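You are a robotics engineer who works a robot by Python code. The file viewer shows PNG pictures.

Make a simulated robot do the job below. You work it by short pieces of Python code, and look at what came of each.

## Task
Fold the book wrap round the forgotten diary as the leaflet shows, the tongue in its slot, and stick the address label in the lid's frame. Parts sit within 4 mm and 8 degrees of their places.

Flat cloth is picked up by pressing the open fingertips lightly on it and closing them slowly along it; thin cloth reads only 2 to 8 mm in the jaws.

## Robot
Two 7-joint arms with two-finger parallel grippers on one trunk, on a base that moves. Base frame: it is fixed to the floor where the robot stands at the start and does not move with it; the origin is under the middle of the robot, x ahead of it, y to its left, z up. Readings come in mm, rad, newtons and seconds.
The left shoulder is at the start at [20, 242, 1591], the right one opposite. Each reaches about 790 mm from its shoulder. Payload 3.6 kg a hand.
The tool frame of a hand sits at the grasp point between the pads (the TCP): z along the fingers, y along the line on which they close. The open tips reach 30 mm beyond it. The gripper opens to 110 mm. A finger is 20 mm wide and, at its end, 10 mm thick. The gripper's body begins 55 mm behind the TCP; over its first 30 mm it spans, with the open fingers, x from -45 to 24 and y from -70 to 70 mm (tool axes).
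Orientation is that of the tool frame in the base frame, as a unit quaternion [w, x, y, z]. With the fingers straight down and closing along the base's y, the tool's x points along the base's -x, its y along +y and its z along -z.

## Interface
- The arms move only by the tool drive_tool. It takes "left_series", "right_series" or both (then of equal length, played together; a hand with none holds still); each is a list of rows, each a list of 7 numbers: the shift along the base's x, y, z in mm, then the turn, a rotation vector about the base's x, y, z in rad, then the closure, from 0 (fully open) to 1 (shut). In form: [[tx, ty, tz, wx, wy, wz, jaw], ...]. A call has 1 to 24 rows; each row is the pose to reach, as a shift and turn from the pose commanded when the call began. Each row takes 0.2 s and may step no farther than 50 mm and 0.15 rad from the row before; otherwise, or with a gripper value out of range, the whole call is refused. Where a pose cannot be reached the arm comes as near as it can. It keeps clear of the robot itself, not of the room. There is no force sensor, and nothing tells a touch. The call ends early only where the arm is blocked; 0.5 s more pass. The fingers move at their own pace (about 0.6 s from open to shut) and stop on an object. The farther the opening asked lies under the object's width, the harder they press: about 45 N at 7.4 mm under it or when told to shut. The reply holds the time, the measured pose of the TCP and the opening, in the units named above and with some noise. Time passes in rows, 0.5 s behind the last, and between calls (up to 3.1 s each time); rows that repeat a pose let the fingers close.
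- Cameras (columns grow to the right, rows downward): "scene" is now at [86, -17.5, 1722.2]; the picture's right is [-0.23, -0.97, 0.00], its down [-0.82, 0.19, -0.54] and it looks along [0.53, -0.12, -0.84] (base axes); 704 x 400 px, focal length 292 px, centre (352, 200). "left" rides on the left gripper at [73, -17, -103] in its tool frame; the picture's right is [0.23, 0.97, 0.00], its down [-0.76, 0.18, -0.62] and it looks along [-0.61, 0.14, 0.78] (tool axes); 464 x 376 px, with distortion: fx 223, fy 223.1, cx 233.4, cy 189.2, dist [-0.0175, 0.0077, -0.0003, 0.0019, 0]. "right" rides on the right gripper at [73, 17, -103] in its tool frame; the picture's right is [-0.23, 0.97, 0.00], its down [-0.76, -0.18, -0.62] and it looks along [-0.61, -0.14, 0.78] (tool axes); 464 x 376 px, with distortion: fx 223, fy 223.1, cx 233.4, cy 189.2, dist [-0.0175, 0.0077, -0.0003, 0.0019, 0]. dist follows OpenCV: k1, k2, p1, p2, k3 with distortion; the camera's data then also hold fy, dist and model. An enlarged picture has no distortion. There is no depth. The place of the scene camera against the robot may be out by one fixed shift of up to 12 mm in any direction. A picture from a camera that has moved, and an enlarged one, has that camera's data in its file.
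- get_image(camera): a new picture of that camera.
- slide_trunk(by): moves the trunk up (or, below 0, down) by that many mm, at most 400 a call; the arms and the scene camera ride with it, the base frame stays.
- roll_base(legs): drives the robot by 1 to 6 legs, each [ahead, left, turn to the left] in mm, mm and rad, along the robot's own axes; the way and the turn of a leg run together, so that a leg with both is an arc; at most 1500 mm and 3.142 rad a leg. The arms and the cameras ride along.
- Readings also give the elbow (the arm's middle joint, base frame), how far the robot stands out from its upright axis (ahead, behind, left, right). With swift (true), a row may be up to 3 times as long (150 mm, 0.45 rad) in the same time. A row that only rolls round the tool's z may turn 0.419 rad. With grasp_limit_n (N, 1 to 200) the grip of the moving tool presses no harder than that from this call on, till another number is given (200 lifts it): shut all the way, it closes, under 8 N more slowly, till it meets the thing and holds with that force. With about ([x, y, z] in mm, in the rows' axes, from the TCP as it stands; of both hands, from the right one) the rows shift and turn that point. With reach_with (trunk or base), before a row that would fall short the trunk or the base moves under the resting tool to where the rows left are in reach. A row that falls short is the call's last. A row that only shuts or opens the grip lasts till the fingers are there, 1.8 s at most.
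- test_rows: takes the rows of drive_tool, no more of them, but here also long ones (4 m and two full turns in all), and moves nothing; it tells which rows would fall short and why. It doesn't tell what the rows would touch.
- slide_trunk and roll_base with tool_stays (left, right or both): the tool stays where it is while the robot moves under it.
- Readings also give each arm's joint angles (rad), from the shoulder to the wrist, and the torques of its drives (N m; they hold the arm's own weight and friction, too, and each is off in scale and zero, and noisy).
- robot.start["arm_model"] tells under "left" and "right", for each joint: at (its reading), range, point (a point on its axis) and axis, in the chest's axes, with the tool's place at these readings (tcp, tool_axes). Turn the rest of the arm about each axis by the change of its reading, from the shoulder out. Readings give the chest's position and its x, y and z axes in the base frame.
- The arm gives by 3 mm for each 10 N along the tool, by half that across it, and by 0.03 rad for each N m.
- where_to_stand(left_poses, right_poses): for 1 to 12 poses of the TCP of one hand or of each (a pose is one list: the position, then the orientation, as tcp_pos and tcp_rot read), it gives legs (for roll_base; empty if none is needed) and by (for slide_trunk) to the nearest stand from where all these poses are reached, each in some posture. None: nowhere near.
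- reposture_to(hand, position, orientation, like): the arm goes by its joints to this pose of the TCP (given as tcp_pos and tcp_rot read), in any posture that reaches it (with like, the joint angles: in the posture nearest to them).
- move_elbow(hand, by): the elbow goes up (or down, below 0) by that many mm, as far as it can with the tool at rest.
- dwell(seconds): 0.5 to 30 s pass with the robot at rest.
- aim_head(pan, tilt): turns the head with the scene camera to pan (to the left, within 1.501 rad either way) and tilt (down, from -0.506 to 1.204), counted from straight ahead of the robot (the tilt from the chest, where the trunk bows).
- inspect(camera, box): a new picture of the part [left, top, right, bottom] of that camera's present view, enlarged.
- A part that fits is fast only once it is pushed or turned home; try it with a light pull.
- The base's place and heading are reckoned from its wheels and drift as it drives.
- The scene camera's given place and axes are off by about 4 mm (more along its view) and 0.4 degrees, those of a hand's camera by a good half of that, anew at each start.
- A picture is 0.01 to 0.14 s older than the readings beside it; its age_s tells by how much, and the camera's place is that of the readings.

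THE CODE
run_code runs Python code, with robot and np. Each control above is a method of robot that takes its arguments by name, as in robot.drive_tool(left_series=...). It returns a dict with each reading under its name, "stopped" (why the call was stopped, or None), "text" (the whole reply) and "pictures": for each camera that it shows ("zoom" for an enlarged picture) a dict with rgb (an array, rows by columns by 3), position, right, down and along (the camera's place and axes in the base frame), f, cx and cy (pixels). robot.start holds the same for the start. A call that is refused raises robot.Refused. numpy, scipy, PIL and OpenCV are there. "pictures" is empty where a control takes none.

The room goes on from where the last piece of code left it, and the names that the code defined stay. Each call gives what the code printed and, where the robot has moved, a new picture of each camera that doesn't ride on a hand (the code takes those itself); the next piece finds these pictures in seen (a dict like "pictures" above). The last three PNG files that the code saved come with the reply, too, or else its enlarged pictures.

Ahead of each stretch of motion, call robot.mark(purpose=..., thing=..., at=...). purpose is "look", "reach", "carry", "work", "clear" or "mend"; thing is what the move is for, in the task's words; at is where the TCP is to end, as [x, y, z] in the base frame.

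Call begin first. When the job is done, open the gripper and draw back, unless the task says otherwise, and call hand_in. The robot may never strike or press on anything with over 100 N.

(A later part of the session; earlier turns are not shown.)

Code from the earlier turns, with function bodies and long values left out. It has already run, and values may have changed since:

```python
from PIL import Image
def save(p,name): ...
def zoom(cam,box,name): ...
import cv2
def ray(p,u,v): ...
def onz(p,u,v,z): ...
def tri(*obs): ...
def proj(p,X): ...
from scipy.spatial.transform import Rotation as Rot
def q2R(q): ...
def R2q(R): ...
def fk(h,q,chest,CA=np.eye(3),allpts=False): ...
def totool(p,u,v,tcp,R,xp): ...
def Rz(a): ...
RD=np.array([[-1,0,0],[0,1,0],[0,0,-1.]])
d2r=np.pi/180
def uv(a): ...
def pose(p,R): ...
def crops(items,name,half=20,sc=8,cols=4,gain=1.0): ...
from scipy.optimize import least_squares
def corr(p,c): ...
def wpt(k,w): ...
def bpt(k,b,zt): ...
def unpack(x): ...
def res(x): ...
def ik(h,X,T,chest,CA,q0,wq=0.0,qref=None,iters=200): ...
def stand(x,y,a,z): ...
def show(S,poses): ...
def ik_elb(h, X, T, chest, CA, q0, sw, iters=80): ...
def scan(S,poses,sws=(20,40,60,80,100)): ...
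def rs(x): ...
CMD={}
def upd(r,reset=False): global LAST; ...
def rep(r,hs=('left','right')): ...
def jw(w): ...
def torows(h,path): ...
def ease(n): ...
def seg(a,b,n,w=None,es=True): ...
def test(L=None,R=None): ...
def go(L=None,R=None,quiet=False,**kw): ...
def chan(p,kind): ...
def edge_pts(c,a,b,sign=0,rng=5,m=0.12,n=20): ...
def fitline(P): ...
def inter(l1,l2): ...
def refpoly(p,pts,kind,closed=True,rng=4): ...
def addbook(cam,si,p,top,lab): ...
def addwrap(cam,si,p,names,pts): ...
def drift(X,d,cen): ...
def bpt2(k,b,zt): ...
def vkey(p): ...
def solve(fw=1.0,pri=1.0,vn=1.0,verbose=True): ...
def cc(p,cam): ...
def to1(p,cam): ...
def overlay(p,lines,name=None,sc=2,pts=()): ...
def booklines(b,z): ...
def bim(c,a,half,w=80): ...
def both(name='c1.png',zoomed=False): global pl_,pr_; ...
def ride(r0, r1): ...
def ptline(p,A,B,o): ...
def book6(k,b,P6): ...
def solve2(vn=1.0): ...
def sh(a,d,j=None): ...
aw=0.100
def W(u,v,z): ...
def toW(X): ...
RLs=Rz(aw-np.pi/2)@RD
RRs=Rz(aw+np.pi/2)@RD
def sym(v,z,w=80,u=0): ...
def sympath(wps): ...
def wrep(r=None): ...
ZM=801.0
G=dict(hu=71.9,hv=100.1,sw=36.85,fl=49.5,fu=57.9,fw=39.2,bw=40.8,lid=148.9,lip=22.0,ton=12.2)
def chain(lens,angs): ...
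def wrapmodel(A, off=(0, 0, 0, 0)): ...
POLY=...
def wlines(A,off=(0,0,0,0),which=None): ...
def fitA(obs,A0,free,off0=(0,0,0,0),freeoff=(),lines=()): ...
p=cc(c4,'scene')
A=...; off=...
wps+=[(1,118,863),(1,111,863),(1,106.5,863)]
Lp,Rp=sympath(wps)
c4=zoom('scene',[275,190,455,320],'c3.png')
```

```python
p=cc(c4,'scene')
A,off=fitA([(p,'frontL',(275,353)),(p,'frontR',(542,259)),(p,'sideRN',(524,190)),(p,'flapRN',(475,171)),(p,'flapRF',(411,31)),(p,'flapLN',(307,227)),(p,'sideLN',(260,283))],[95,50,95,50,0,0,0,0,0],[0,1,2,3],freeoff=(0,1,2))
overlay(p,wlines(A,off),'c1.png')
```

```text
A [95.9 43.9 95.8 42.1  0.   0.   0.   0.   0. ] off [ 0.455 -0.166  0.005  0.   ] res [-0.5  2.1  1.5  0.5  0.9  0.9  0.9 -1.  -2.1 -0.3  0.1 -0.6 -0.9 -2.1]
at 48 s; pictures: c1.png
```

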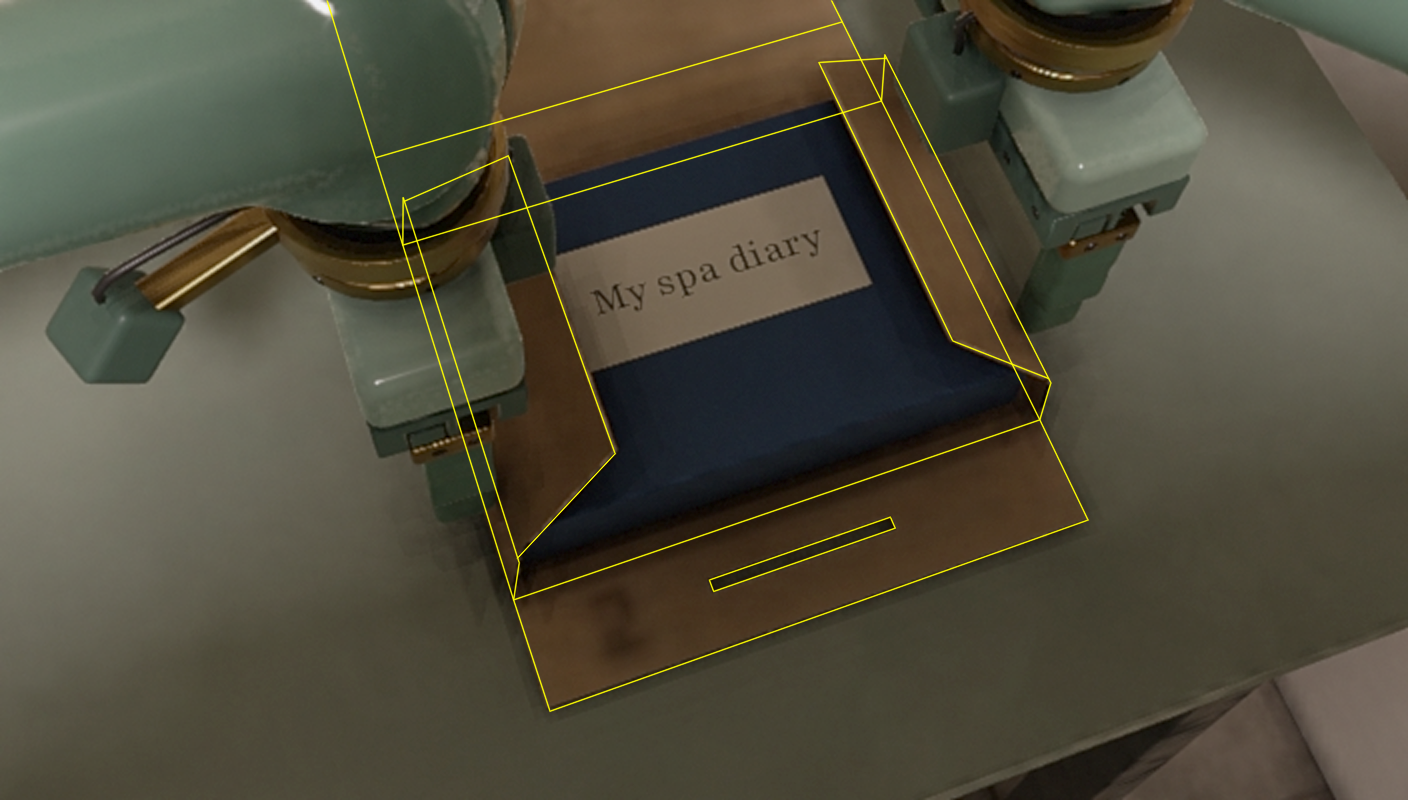

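```python
r=robot.dwell(seconds=3); upd(r); rep(r); wrep()
```

```text
t 50.5 stopped None base [295.7, -223.9, 0.001] chest [321.5, -221.0, 1289.7] out [453.0, 311.0, 329.0, 488.0]
  left [ 670.5 -222.   862. ] dev [ 0.4  1.3 -1. ] rot dev [0.003 0.    0.   ] w 80.1 elb [592.0, 53.3, 1106.5] 
      q [0.998, 0.192, -1.552, 1.534, 1.48, -1.751, 0.445] tq [13.2, -4.56, 6.38, 3.43, 0.15, 0.78, -0.07]
  right [ 691.5 -435.9  860.9] dev [ 0.1 -0.6 -2.1] rot dev [-0.006  0.003  0.   ] w 80.2 elb [480.4, -632.7, 1067.3] 
      q [0.55, 0.641, -0.887, 1.778, 1.401, -1.958, -0.211] tq [9.87, 1.72, 4.79, 4.96, 0.55, 0.62, 0.0]
left in wrap frame [  0.5 107.8 862. ] cmd [  0.  106.5 863. ]
right in wrap frame [   0.  -107.1  860.9] cmd [  -0.  -106.5  863. ]
at 51 s; pictures: scene
```

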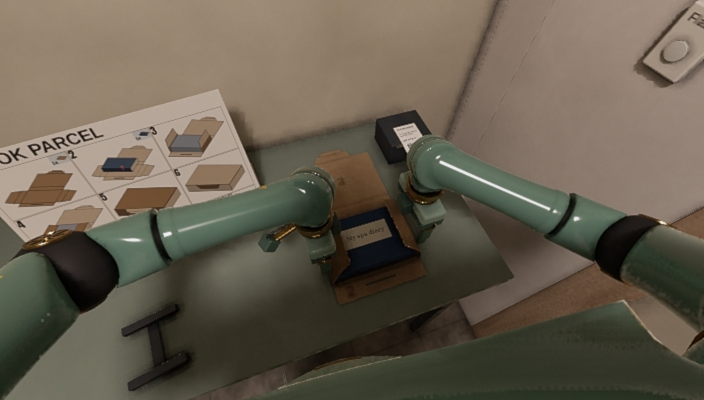

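```python
robot.mark(purpose='work',thing='side flaps of the book wrap',at=list(W(0,-72,867)))
wps=[(1,106.5,869),(1,101,876),(1,93,880),(1,85,878),(1,78,873),(1,73,868.5),(1,72,866),(6,72,866)]
Lp,Rp=sympath(wps)
test(Lp,Rp)
r=go(Lp,Rp); wrep()
c4=zoom('scene',[275,190,455,320],'c3.png')
both(zoomed=[130,70,350,240])
```

```text
every row is in reach
t 53.2 stopped None base [295.7, -223.9, 0.001] chest [320.3, -220.7, 1290.9] out [450.0, 311.0, 306.0, 466.0]
  left [ 672.3 -256.7  867.7] dev [-1.3  1.   1.7] rot dev [ 0.01   0.002 -0.001] w 80.1 elb [595.8, 14.0, 1108.2] 
      q [1.016, 0.08, -1.55, 1.431, 1.503, -1.77, 0.456] tq [9.6, -5.76, 4.21, 2.61, 0.17, 1.52, 0.02]
  right [ 688.2 -401.4  867.3] dev [ 0.2 -0.5  1.3] rot dev [-0.013 -0.002  0.   ] w 80.2 elb [494.3, -611.5, 1057.5] 
      q [0.588, 0.572, -0.939, 1.784, 1.414, -2.025, -0.105] tq [7.64, -0.58, 3.18, 3.87, 0.79, 1.3, 0.08]
left in wrap frame [ -1.2  73.1 867.7] cmd [  0.  72. 866.]
right in wrap frame [  0.2 -72.5 867.3] cmd [ -0. -72. 866.]
at 53 s; pictures: scene, c3.png, c1.png
```

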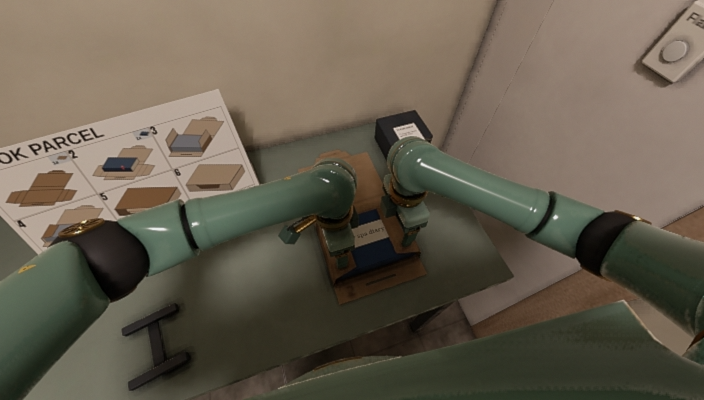

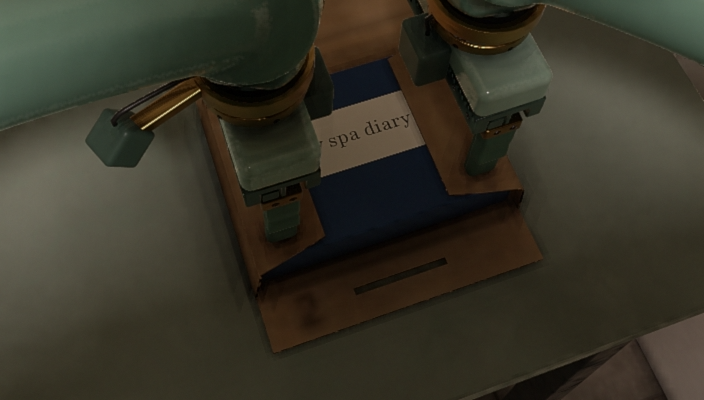

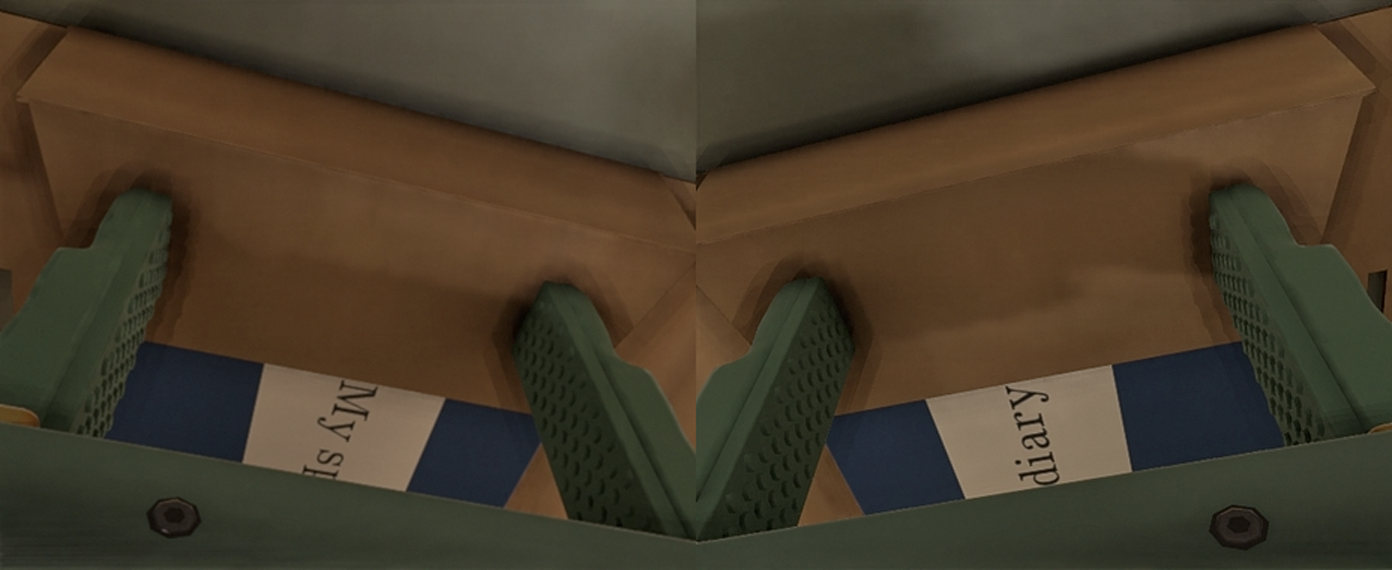

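```python
robot.mark(purpose='clear',thing='right side flap',at=list(W(0,-77,884)))
Rp=seg(CMD['right'],(W(0,-77,884),RRs,jw(80)),3)
r=go(None,Rp); wrep()
c4=zoom('scene',[275,190,455,320],'c3.png')
p=zoom('right',[100,60,400,260],'c2.png')
```

```text
t 54.2 stopped None base [295.7, -223.9, 0.001] chest [322.2, -220.8, 1291.2] out [449.0, 311.0, 305.0, 474.0]
  right [ 687.4 -403.6  883.6] dev [-1.1  2.3 -0.4] rot dev [-0.003 -0.     0.   ] w 80.2 elb [492.8, -620.5, 1065.0] 
      q [0.607, 0.599, -0.935, 1.831, 1.471, -2.059, -0.066] tq [10.62, 2.1, 5.25, 3.97, 0.01, 0.01, 0.03]
left in wrap frame [  0.7  71.6 868. ] cmd [  0.  72. 866.]
right in wrap frame [ -0.8 -74.6 883.6] cmd [  0. -77. 884.]
at 54 s; pictures: scene, c3.png, c2.png
```

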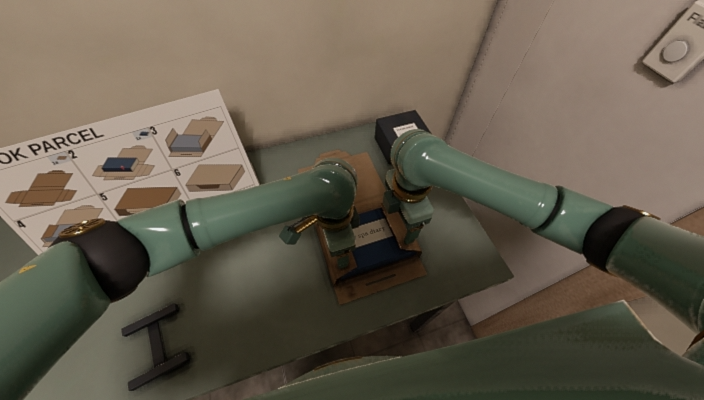

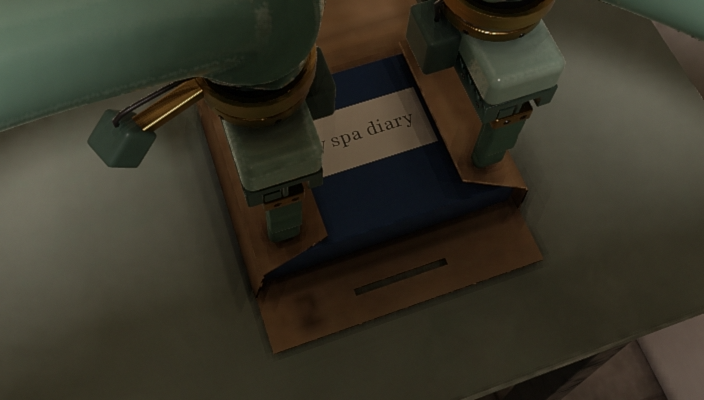

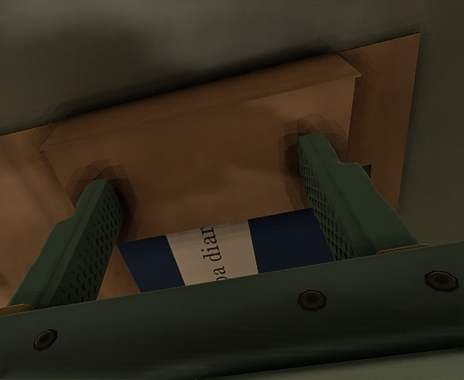

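```python
ps=cc(c4,'scene'); pr=cc(p,'right')
A,off=fitA([(ps,'frontL',(275,353)),(ps,'frontR',(542,259)),(ps,'sideRN',(528,189)),(ps,'flapRN',(463,182)),(ps,'flapRF',(400,42)),(ps,'flapLN',(327,237)),(pr,'sideRN',(361,75)),(pr,'sideRF',(40,148)),(pr,'frontR',(421,32)),(pr,'flapRF',(116,243))],[95,85,90,65,0,0,0,0,0],[0,1,2,3],freeoff=(0,1,2))
fl=[W(u_,-74.6+dv,853.6) for u_ in (-45,45) for dv in (-10,10)]
Image.fromarray(np.hstack([overlay(ps,wlines(A,off))[:760],overlay(pr,wlines(A,off))])).save('c1.png')
c_=chain([G['sw'],G['fl']],A[2:4]); print([(round(100.1+x[0]-off[1],1),round(x[1]+800.3,1)) for x in c_])
```

```text
A [99.5 75.5 93.1 67.6  0.   0.   0.   0.   0. ] off [-1.482 -0.215  0.     0.   ] res [ -0.5   4.1   2.3   3.5   0.2   3.9  -1.3   4.3  -2.3   6.    0.    0.   -0.5  -0.6   1.3   1.3  -1.1  -0.7 -14.4  -0.9]
[(np.float64(100.3), np.float64(800.3)), (np.float64(98.3), np.float64(837.1)), (np.float64(51.6), np.float64(853.5))]
at 54 s; pictures: none, as the robot has not moved
```

```python
A,off=fitA([(ps,'frontL',(275,353)),(ps,'frontR',(542,259)),(ps,'sideRN',(528,189)),(ps,'flapRN',(463,182)),(ps,'flapRF',(400,42)),(ps,'flapLN',(327,237)),(pr,'sideRN',(361,75)),(pr,'sideRF',(40,148)),(pr,'frontR',(421,32))],[95,85,90,65,0,0,0,0,0],[0,1,2,3],freeoff=(0,1,2),lines=[(pr,('flapRN','flapRF'),(130,241)),(pr,('flapRN','flapRF'),(300,210))])
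c_=chain([G['sw'],G['fl']],A[2:4]); print([(round(100.1+x[0]-off[1],1),round(x[1]+800.3,1)) for x in c_])
Image.fromarray(np.hstack([overlay(ps,wlines(A,off))[:760,500:],overlay(pr,wlines(A,off))])).save('c1.png')
pz=zoom('scene',[385,215,440,260],'c2.png')
Image.fromarray((255*(pz['rgb']/255.)**0.55).astype(np.uint8)).save('c2.png')
```

```text
A [99.5 80.8 94.6 59.8  0.   0.   0.   0.   0. ] off [-0.274 -1.03  -0.006  0.   ] res [-1.3  1.3  2.   2.7 -1.1  3.5  1.3 -0.4  0.8  0.6 -0.  -0.  -2.1  1.3 -0.   0.9 -2.3 -0.6  1.9  1.6]
[(np.float64(101.1), np.float64(800.3)), (np.float64(98.2), np.float64(837.0)), (np.float64(53.5), np.float64(858.4))]
at 54 s; pictures: c1.png, c2.png
```

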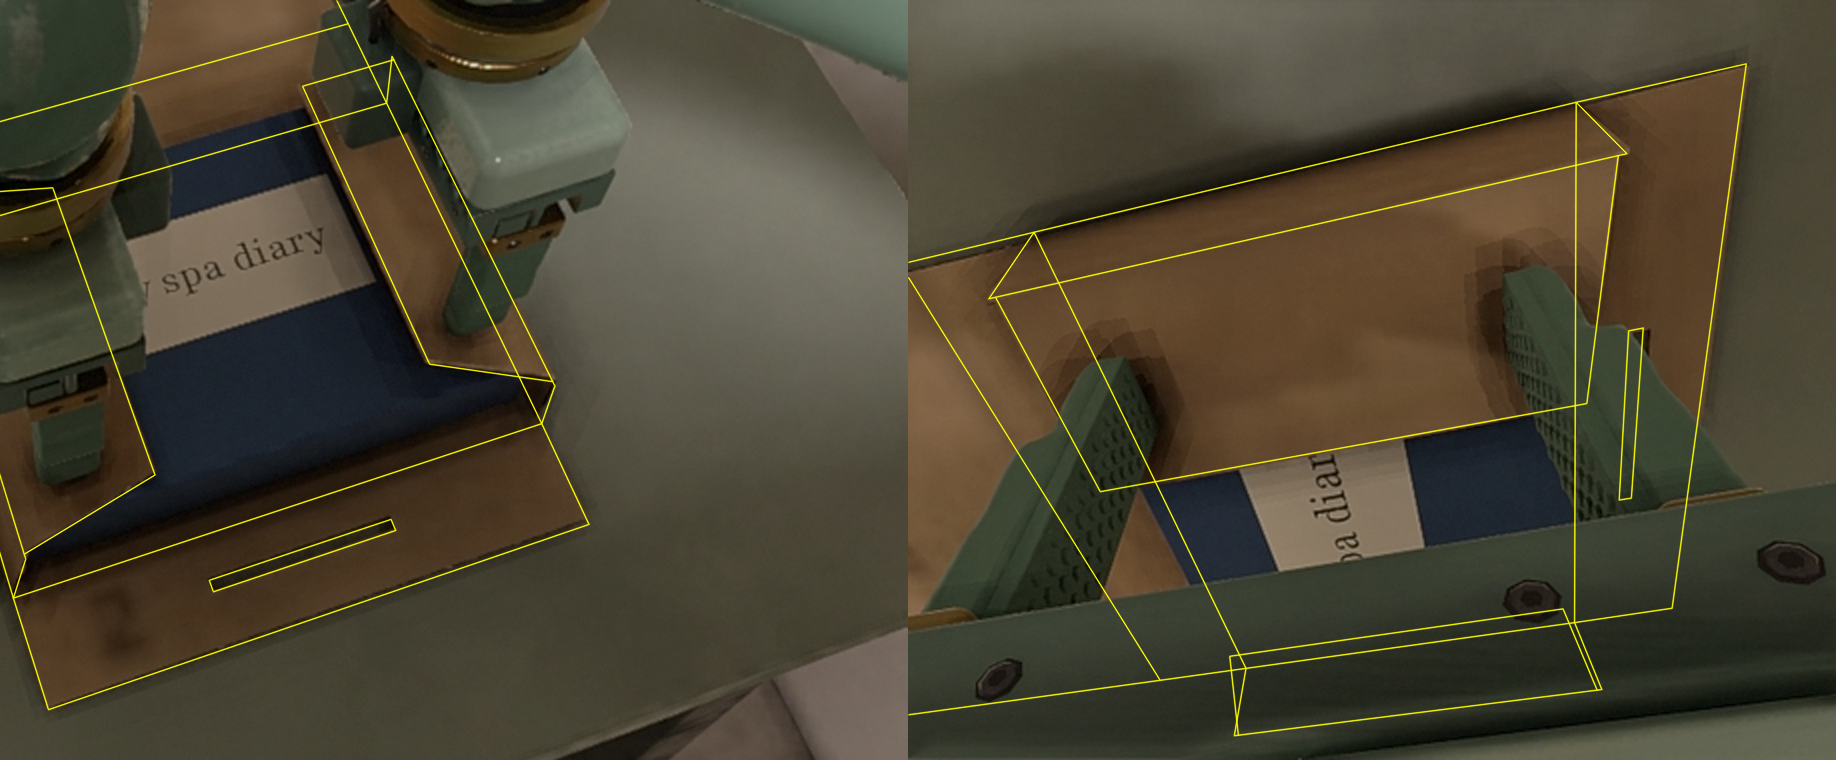

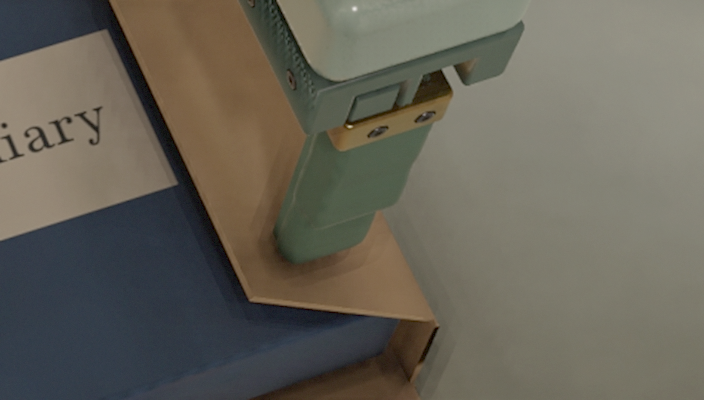

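```python
def hboxes(h,w):
    sy=-17 if h=='left' else 17; a=w/2
    B=[((-24,-70,-115),(24,70,-55)),((-46,-22,-100),(-24,22,-55)),((-42,-42,-235),(42,42,-115)),((55,sy-19,-124),(92,sy+19,-84)),((24,sy-10,-135),(60,sy+10,-110))]
    for s_ in (1,-1):
        for (x,t,z0,z1) in ((10,10,3,30),(11.3,15,-38,3),(13,17,-55,-38)):
            y0,y1=sorted((s_*a,s_*(a+t))); B.append(((-x,y0,z0),(x,y1,z1)))
    return np.array(B,float)
def hpts(h,ps_,step=8):
    out=[]
    for lo,hi in hboxes(h,110*(1-ps_[2])):
        g=[np.linspace(lo[i],hi[i],max(2,int((hi[i]-lo[i])/step)+1)) for i in range(3)]
        X=np.stack(np.meshgrid(*g,indexing='ij'),-1).reshape(-1,3); X=X[((X==lo)|(X==hi)).any(1)]; out.append(X)
    return np.vstack(out)@ps_[1].T+ps_[0]
def hdist(h,ps_,X,sel=None):
    Y=(X-ps_[0])@ps_[1]; B=hboxes(h,110*(1-ps_[2])); B=B if sel is None else B[sel]
    return np.array([np.linalg.norm(np.maximum(np.maximum(lo-Y,Y-hi),0),axis=1).min() for lo,hi in B])
def clear(Lp,Rp):
    Lp=Lp or [CMD['left']]; Rp=Rp or [CMD['right']]; n=max(len(Lp),len(Rp)); o=[]
    for i in range(n):
        l=Lp[min(i,len(Lp)-1)]; r_=Rp[min(i,len(Rp)-1)]; o.append(round(float(hdist('left',l,hpts('right',r_)).min())))
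    print('hand-hand',o)
def Ru(a): return Rot.from_rotvec(uv(aw)*a).as_matrix()
def Rv(a): return Rot.from_rotvec(uv(aw+np.pi/2)*a).as_matrix()
def at(P,tp,R,w): return (np.array(P)-R@np.array(tp,float),R,jw(w))
RDw=Rz(aw)@RD
# right: pivot on its near (+y) finger
Rp=[]
for t in ease(9):
    w_=80+30*t; Rp.append(at(W(-45-7*t,-77-3*t,854-17.5*t**2),(0,w_/2+5,30),Rz(-np.pi/2*t)@RRs,w_))
Lp=[]
for t in ease(13):
    w_=80+30*t; Lp.append(at(W(45-27*t**1.5,72-12*t,843.0),(0,w_/2+5,30),Rz(np.pi/2*t)@RLs,w_))
Lend=(W(18,0,865),RDw,0.0)
Lfull=[tuple(CMD['left'])]*6+Lp+seg(Lp[-1],Lend,2); Rfull=Rp+[Rp[-1]]*(len(Lfull)-len(Rp))
clear(Lfull,Rfull); test(Lfull,Rfull)
```

```text
hand-hand [60, 67, 75, 78, 79, 82, 82, 79, 71, 61, 49, 37, 27, 21, 19, 16, 11, 16, 22, 22, 22]
every row is in reach
at 54 s; pictures: scene
```

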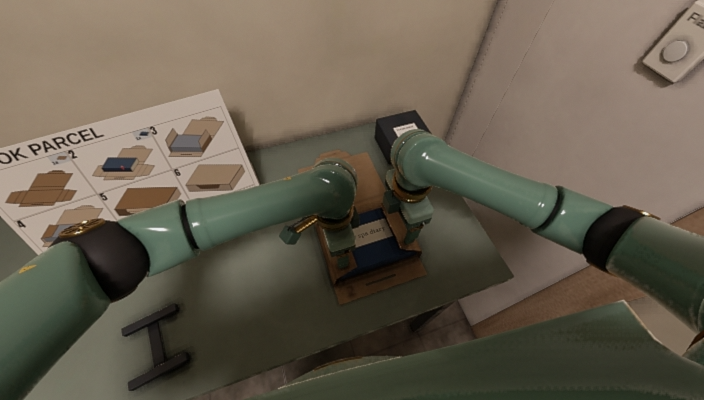

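```python
robot.mark(purpose='work',thing='side flaps of the book wrap',at=list(W(18,0,866)))
Rp=[]
for t in ease(12):
    w_=80+30*t; Rp.append(at(W(-45-7*t,-77-3*t,854-17.5*t**2),(0,w_/2+5,30),Rz(-np.pi/2*t)@RRs,w_))
Lfull=[tuple(CMD['left'])]*8+Lp+seg(Lp[-1],Lend,2); Rfull=Rp+[Rp[-1]]*(len(Lfull)-len(Rp))
clear(Lfull,Rfull)
r=go(Lfull,Rfull); wrep()
def sz(box,name='c3.png',g=0.65):
    p=robot.inspect(camera='scene',box=box)['pictures']['zoom']; Image.fromarray((255*(p['rgb']/255.)**g).astype(np.uint8)).save(name); return cc(p,'scene')
ps=sz([275,190,455,320])
both()
```

```text
hand-hand [59, 64, 70, 75, 78, 78, 79, 82, 81, 75, 68, 61, 49, 37, 27, 21, 19, 16, 11, 16, 22, 22, 22]
t 59.2 stopped None base [295.7, -223.9, 0.001] chest [322.0, -220.7, 1291.2] out [454.0, 311.0, 305.0, 526.0]
  left [ 698.6 -327.9  867.2] dev [-0.1 -0.4  2.2] rot dev [ 0.002 -0.004 -0.002] w 108.9 elb [583.1, -66.9, 1114.6] 
      q [0.997, -0.194, -1.463, 1.042, 1.436, -1.742, 1.876] tq [8.83, -4.72, 2.65, 1.85, 0.56, 0.39, -0.07]
  right [ 642.5 -472.4  867.6] dev [-0.5  1.4  1.1] rot dev [ 0.008 -0.002 -0.006] w 108.6 elb [428.3, -666.2, 1072.1] 
      q [0.36, 0.787, -0.759, 1.974, 1.395, -1.939, 1.347] tq [5.74, 6.85, 4.22, 2.81, -0.41, -0.37, -0.03]
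left in wrap frame [ 17.9  -0.4 867.2] cmd [ 18.   0. 865.]
right in wrap frame [ -52.4 -138.6  867.6] cmd [ -52.  -140.   866.5]
at 59 s; pictures: scene, c3.png, c1.png
```

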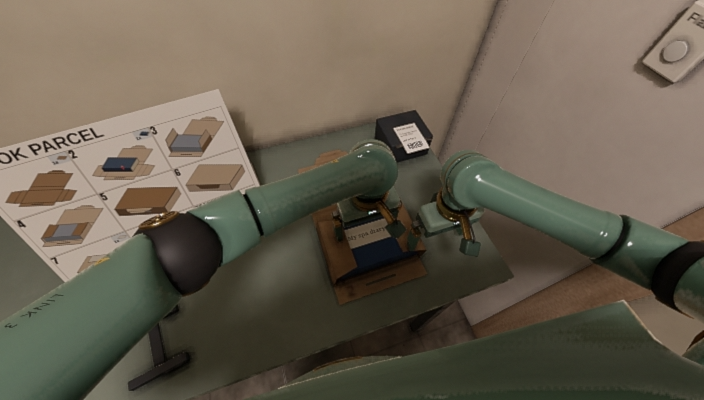

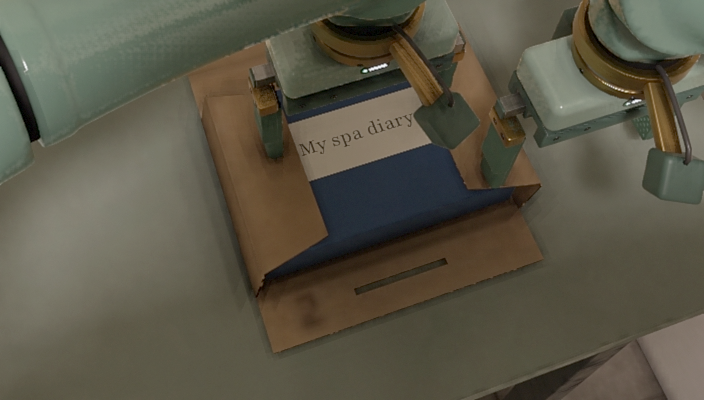

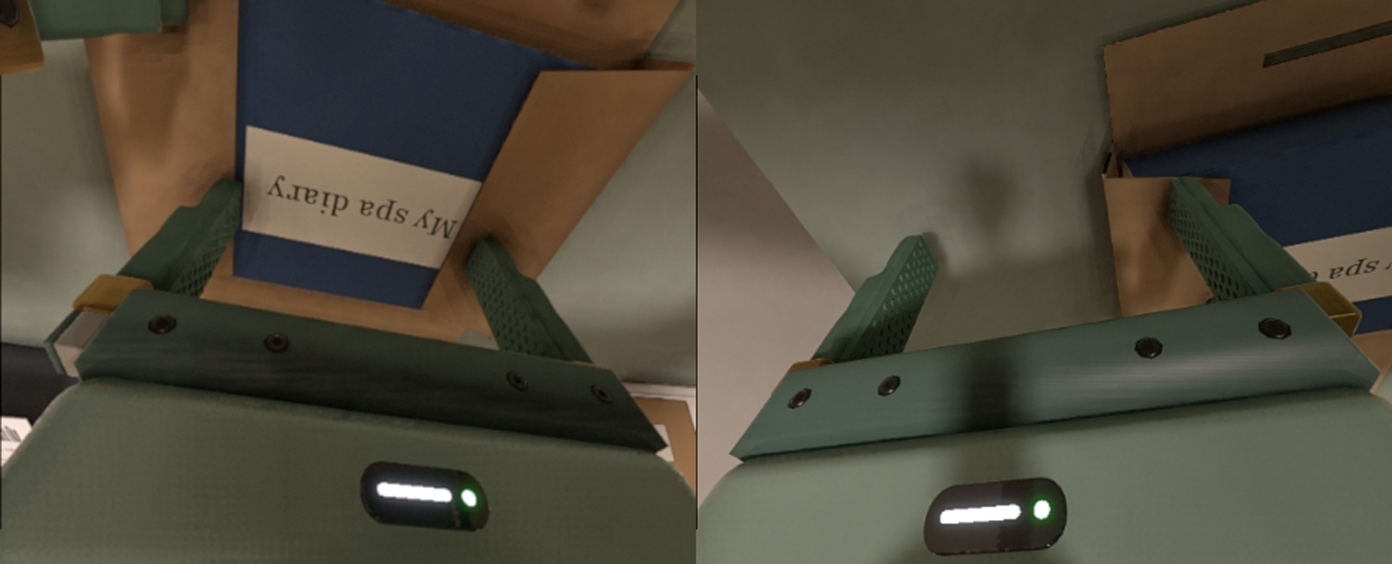

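```python
robot.mark(purpose='reach',thing='front wall of the book wrap',at=list(W(-126,-135,830)))
def path(h,wps):
    out=[];a=CMD[h]
    for n_,b in wps: out+=seg(a,b,n_); a=b
    return out
Rp=path('right',[(1,(W(-54,-140,876),RDw,0)),(2,(W(-105,-137,870),RDw,0)),(1,(W(-124,-135,850),RDw,0)),(1,(W(-126,-135,836),RDw,0)),(1,(W(-126,-135,829.5),RDw,0))])
clear(None,Rp)
r=go(None,Rp); wrep()
ps=sz([275,190,455,320])
both()
```

```text
hand-hand [24, 32, 32, 39, 40, 41]
t 60.9 stopped None base [295.7, -223.9, 0.001] chest [322.0, -221.0, 1291.3] out [454.0, 311.0, 305.0, 541.0]
  right [ 568.  -475.9  828.9] dev [-0.9  0.3 -0.6] rot dev [-0.002 -0.     0.   ] w 108.4 elb [376.1, -685.5, 1074.1] 
      q [0.134, 0.859, -0.782, 2.091, 1.175, -1.775, 1.344] tq [4.0, 6.11, 3.71, 4.07, 0.02, 0.23, -0.01]
left in wrap frame [ 17.9  -0.4 867.2] cmd [ 18.   0. 865.]
right in wrap frame [-126.8 -134.6  828.9] cmd [-126.  -135.   829.5]
at 61 s; pictures: scene, c3.png, c1.png
```

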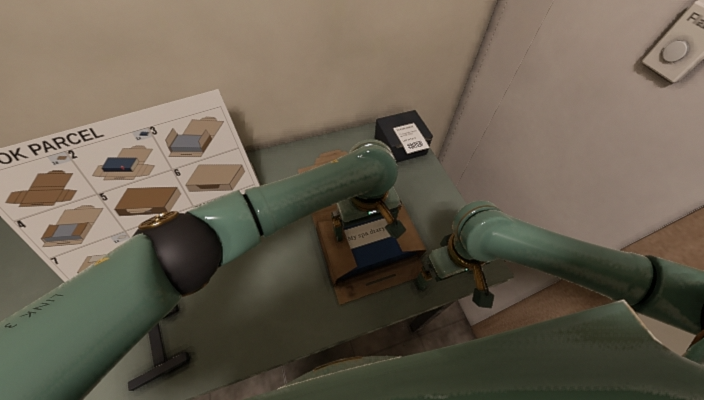

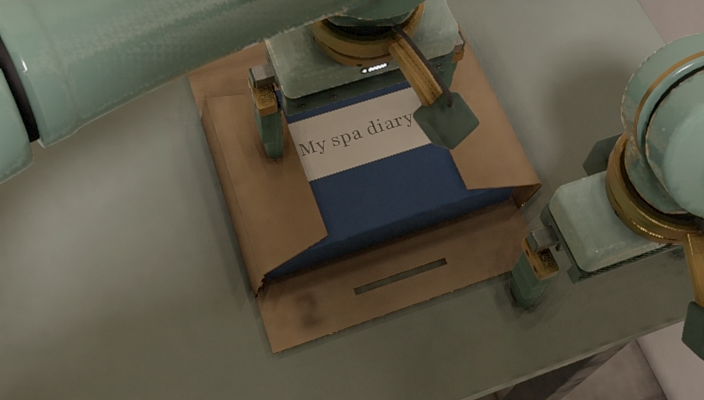

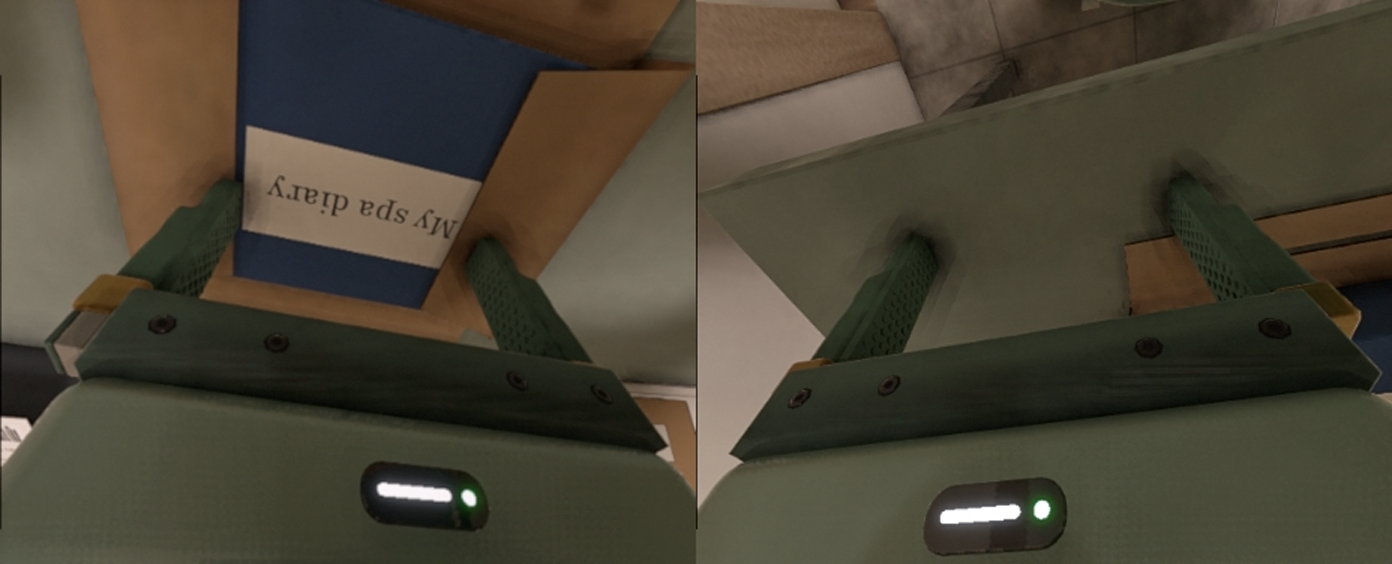

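```python
print(toW(onz(cc(pr_,'right'),286.7,163.3,801.5)).round(1))
robot.mark(purpose='work',thing='front wall of the book wrap',at=list(W(-80,-135,862)))
wps=[(2,(W(-118.3,-135,829),RDw,0))]
for al in (4,11,20,30,40,50,60,68):
    wps.append((1,(W(-81.9-39.2*np.cos(al*d2r)+2.8-0.75*np.sin(al*d2r),-135,829.6+39.2*np.sin(al*d2r)*(1-0.1*al/68)),RDw,0)))
wps+=[(1,(W(-87,-135,862),RDw,0)),(1,(W(-80,-135,862),RDw,0))]
Rp=path('right',wps); clear(None,Rp)
r=go(None,Rp); wrep()
ps=sz([275,190,455,320])
both()
```

```text
[-111.4  -99.1  801.5]
hand-hand [38, 36, 35, 35, 34, 33, 31, 30, 29, 29, 29, 29]
t 63.7 stopped None base [295.7, -223.9, 0.001] chest [322.2, -220.8, 1290.9] out [455.0, 311.0, 305.0, 530.0]
  right [ 613.7 -470.6  859.8] dev [-0.9  1.  -2.2] rot dev [-0.004  0.002  0.   ] w 108.5 elb [408.3, -673.4, 1066.9] 
      q [0.281, 0.808, -0.757, 2.046, 1.34, -1.932, 1.381] tq [7.47, 5.35, 4.69, 4.13, -0.06, -0.02, 0.0]
left in wrap frame [ 17.8  -0.4 867.2] cmd [ 18.   0. 865.]
right in wrap frame [ -80.8 -133.9  859.8] cmd [ -80. -135.  862.]
at 64 s; pictures: scene, c3.png, c1.png
```

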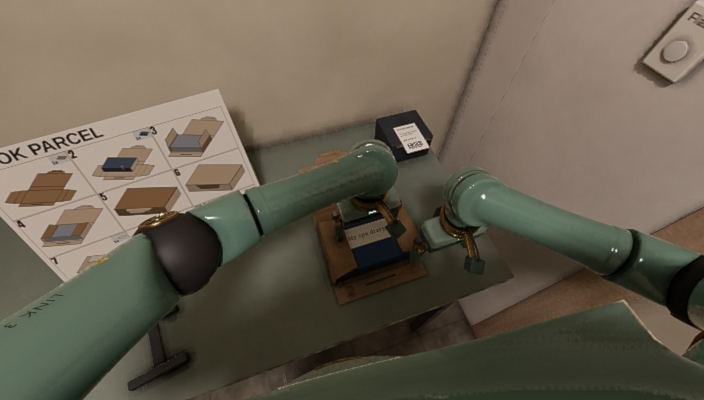

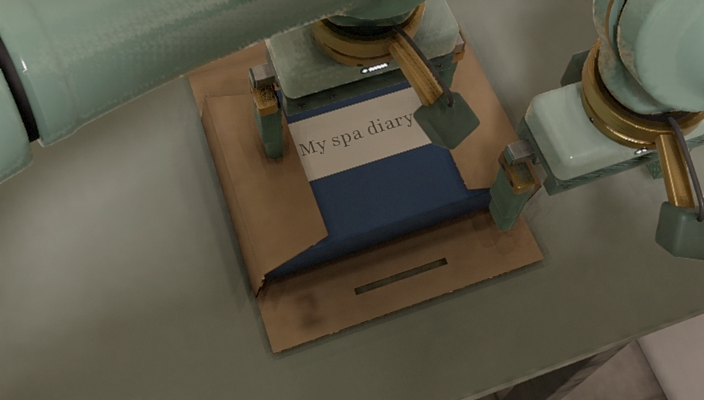

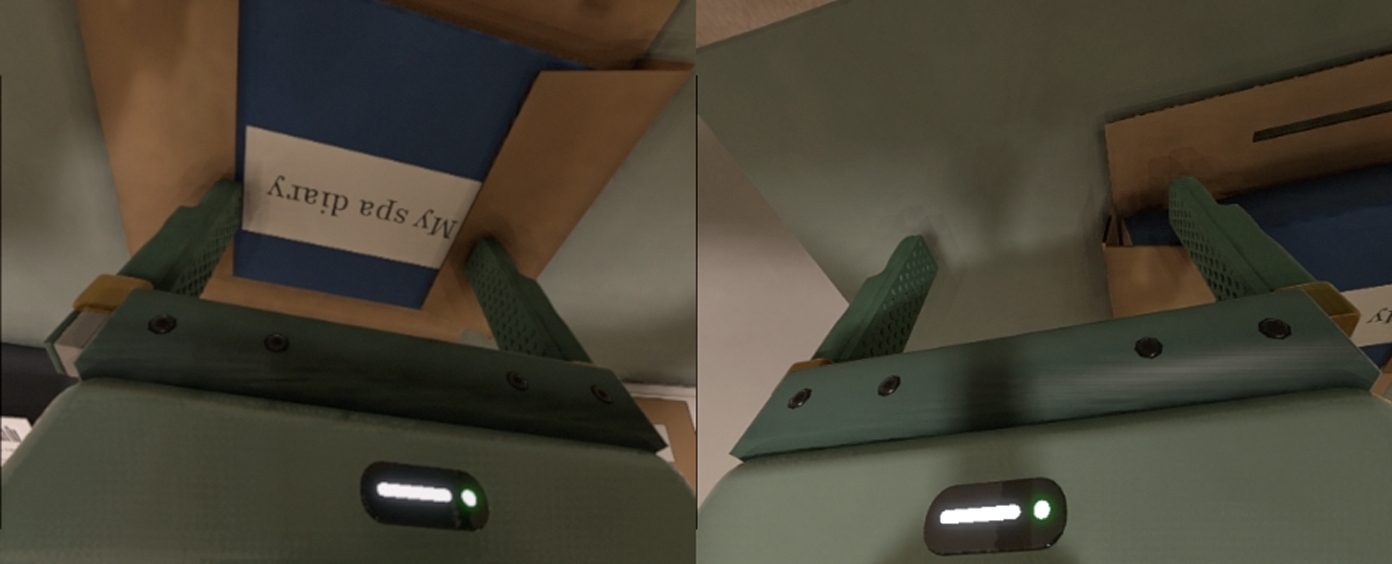

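```python
robot.mark(purpose='mend',thing='front wall of the book wrap',at=list(W(-118,-135,829)))
Rp=path('right',[(2,(W(-122,-135,850),RDw,0)),(1,(W(-125,-135,835),RDw,0)),(2,(W(-125,-135,827.5),RDw,0))])
r=go(None,Rp); wrep()
Rp=path('right',[(3,(W(-117.5,-135,828),RDw,0))])
r=go(None,Rp); wrep()
def hz(cam,box,name='c2.png',g=0.65,sc=2):
    p=robot.inspect(camera=cam,box=box)['pictures']['zoom']; Image.fromarray(cv2.resize((255*(p['rgb']/255.)**g).astype(np.uint8),None,fx=sc,fy=sc,interpolation=cv2.INTER_CUBIC)).save(name); return cc(p,cam)
pr=hz('right',[270,105,400,210])
ps=sz([385,255,445,300])
```

```text
t 64.9 stopped None base [295.7, -223.9, 0.001] chest [321.3, -220.4, 1290.5] out [454.0, 311.0, 305.0, 541.0]
  right [ 568.8 -475.9  831. ] dev [-1.1  0.2  3.5] rot dev [0. 0. 0.] w 108.3 elb [375.0, -685.4, 1072.1] 
      q [0.129, 0.86, -0.773, 2.091, 1.176, -1.773, 1.337] tq [4.77, 5.73, 3.2, 2.06, -0.62, -0.09, 0.12]
left in wrap frame [ 17.8  -0.4 867.3] cmd [ 18.   0. 865.]
right in wrap frame [-126.  -134.7  831. ] cmd [-125.  -135.   827.5]
t 66.0 stopped None base [295.7, -223.9, 0.001] chest [319.5, -220.7, 1290.2] out [454.0, 311.0, 305.0, 538.0]
  right [ 573.3 -474.4  829.4] dev [-4.   1.   1.4] rot dev [-0.     0.004  0.   ] w 108.2 elb [377.3, -683.1, 1068.9] 
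      q [0.15, 0.845, -0.777, 2.072, 1.194, -1.791, 1.335] tq [6.76, 5.87, 4.84, 1.65, -1.4, 0.15, -0.24]
left in wrap frame [ 17.7  -0.3 867.3] cmd [ 18.   0. 865.]
right in wrap frame [-121.4 -133.6  829.4] cmd [-117.5 -135.   828. ]
at 66 s; pictures: scene, c2.png, c3.png
```

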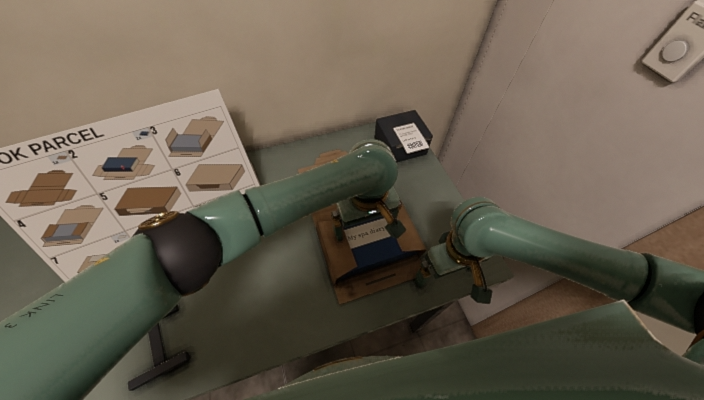

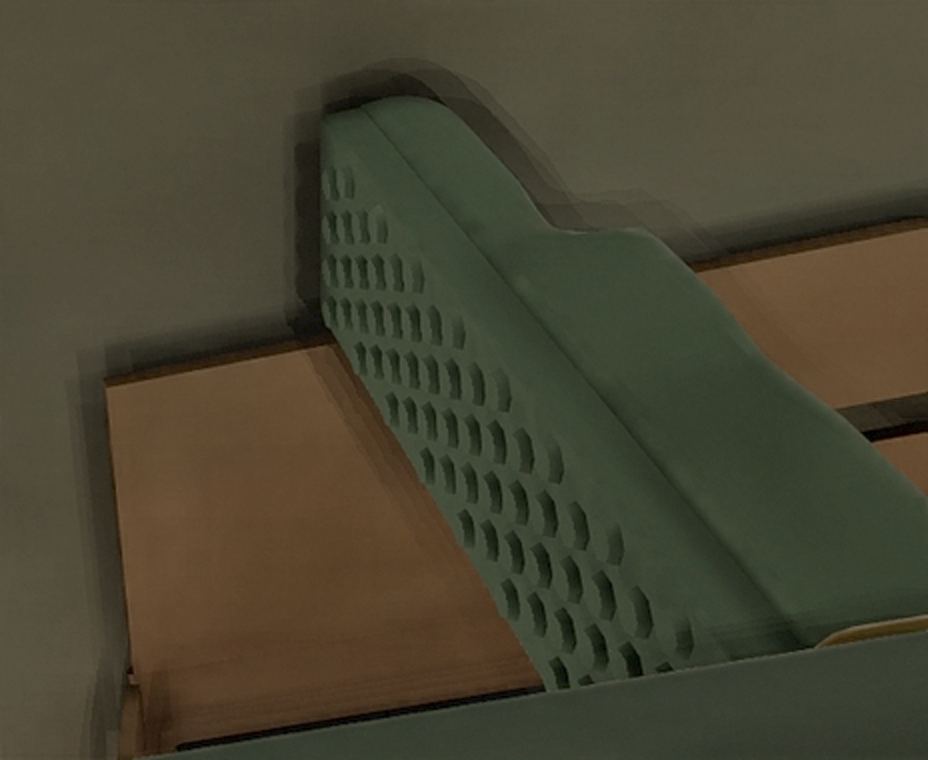

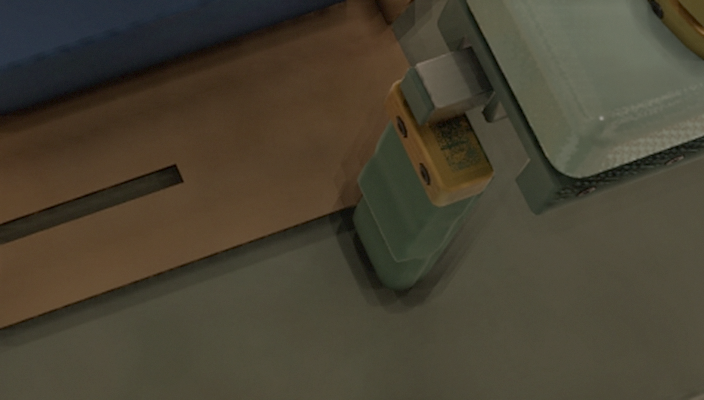

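```python
robot.mark(purpose='work',thing='front wall of the book wrap',at=list(W(-80,-135,862)))
def arcF(al,pre=4.0): return (W(-82.2-39.2*np.cos(al*d2r)+pre-0.75*np.sin(al*d2r),-135,829.6+39.2*np.sin(al*d2r)*(1-0.1*al/68)),RDw,0)
Rp=[arcF(a) for a in (0,2.5,6,10,14,18)]
r=go(None,Rp); wrep()
pr=hz('right',[270,105,400,210])
ps=sz([385,255,445,300])
```

```text
t 67.4 stopped None base [295.7, -223.9, 0.001] chest [323.5, -221.5, 1290.5] out [454.0, 311.0, 305.0, 539.0]
  right [ 578.4 -474.8  838.2] dev [-0.7  0.4 -3.2] rot dev [-0.006  0.002  0.   ] w 108.4 elb [383.7, -687.0, 1072.4] 
      q [0.168, 0.852, -0.771, 2.093, 1.222, -1.824, 1.36] tq [5.64, 6.61, 4.52, 4.45, -0.02, -0.02, 0.08]
left in wrap frame [ 17.8  -0.4 867.2] cmd [ 18.   0. 865.]
right in wrap frame [-116.4 -134.6  838.2] cmd [-115.7 -135.   841.4]
at 67 s; pictures: scene, c2.png, c3.png
```

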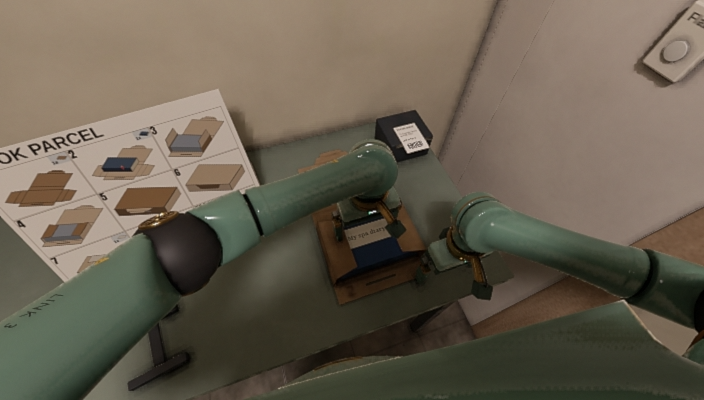

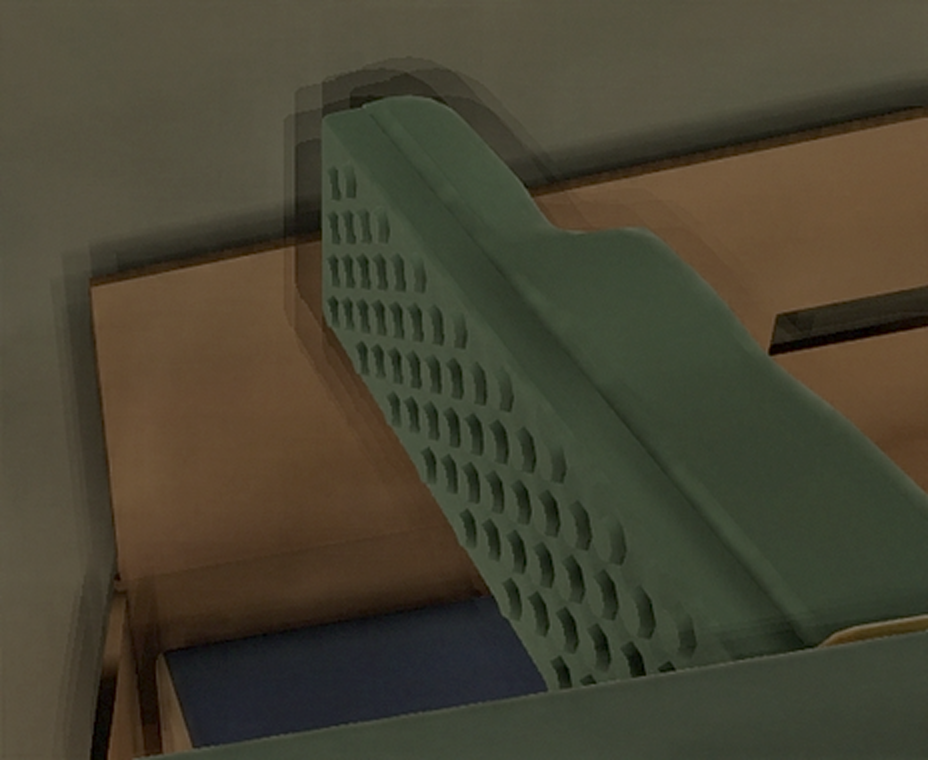

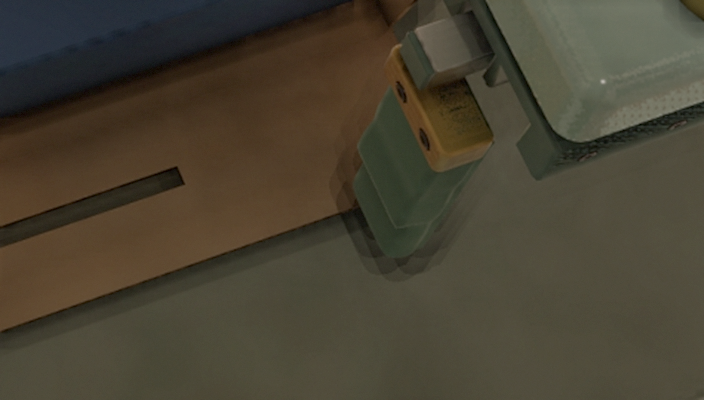

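```python
robot.mark(purpose='mend',thing='front wall of the book wrap',at=list(W(-114,-122,829)))
VF=-122
Rp=path('right',[(2,(W(-125,VF,836),RDw,0)),(2,(W(-125,VF,827.5),RDw,0)),(3,(W(-114.5,VF,828.5),RDw,0))])
Lp=seg(CMD['left'],(W(18,0,861),RDw,0),3)
clear(Lp,Rp)
r=go(Lp,Rp); wrep()
pr=hz('right',[270,105,400,210])
ps=sz([275,190,455,320])
```

```text
hand-hand [32, 31, 31, 31, 29, 26, 23]
t 69.0 stopped None base [295.6, -223.9, 0.001] chest [319.9, -221.5, 1292.0] out [454.0, 311.0, 305.0, 529.0]
  left [ 698.4 -328.   867. ] dev [-0.3 -0.5  6. ] rot dev [ 0.004 -0.008 -0.002] w 109.0 elb [584.5, -67.9, 1111.6] 
      q [0.997, -0.195, -1.461, 1.035, 1.433, -1.74, 1.873] tq [4.12, -3.08, 0.75, 0.38, 0.73, 0.81, -0.16]
  right [ 574.3 -461.4  829.2] dev [-4.7  0.7  0.7] rot dev [-0.     0.006  0.006] w 108.3 elb [385.1, -674.3, 1063.4] 
      q [0.171, 0.808, -0.798, 2.068, 1.194, -1.829, 1.365] tq [8.47, 3.2, 5.69, 2.77, -1.54, 0.91, 0.35]
left in wrap frame [ 17.7  -0.5 867. ] cmd [ 18.   0. 861.]
right in wrap frame [-119.1 -120.8  829.2] cmd [-114.5 -122.   828.5]
at 69 s; pictures: scene, c2.png, c3.png
```

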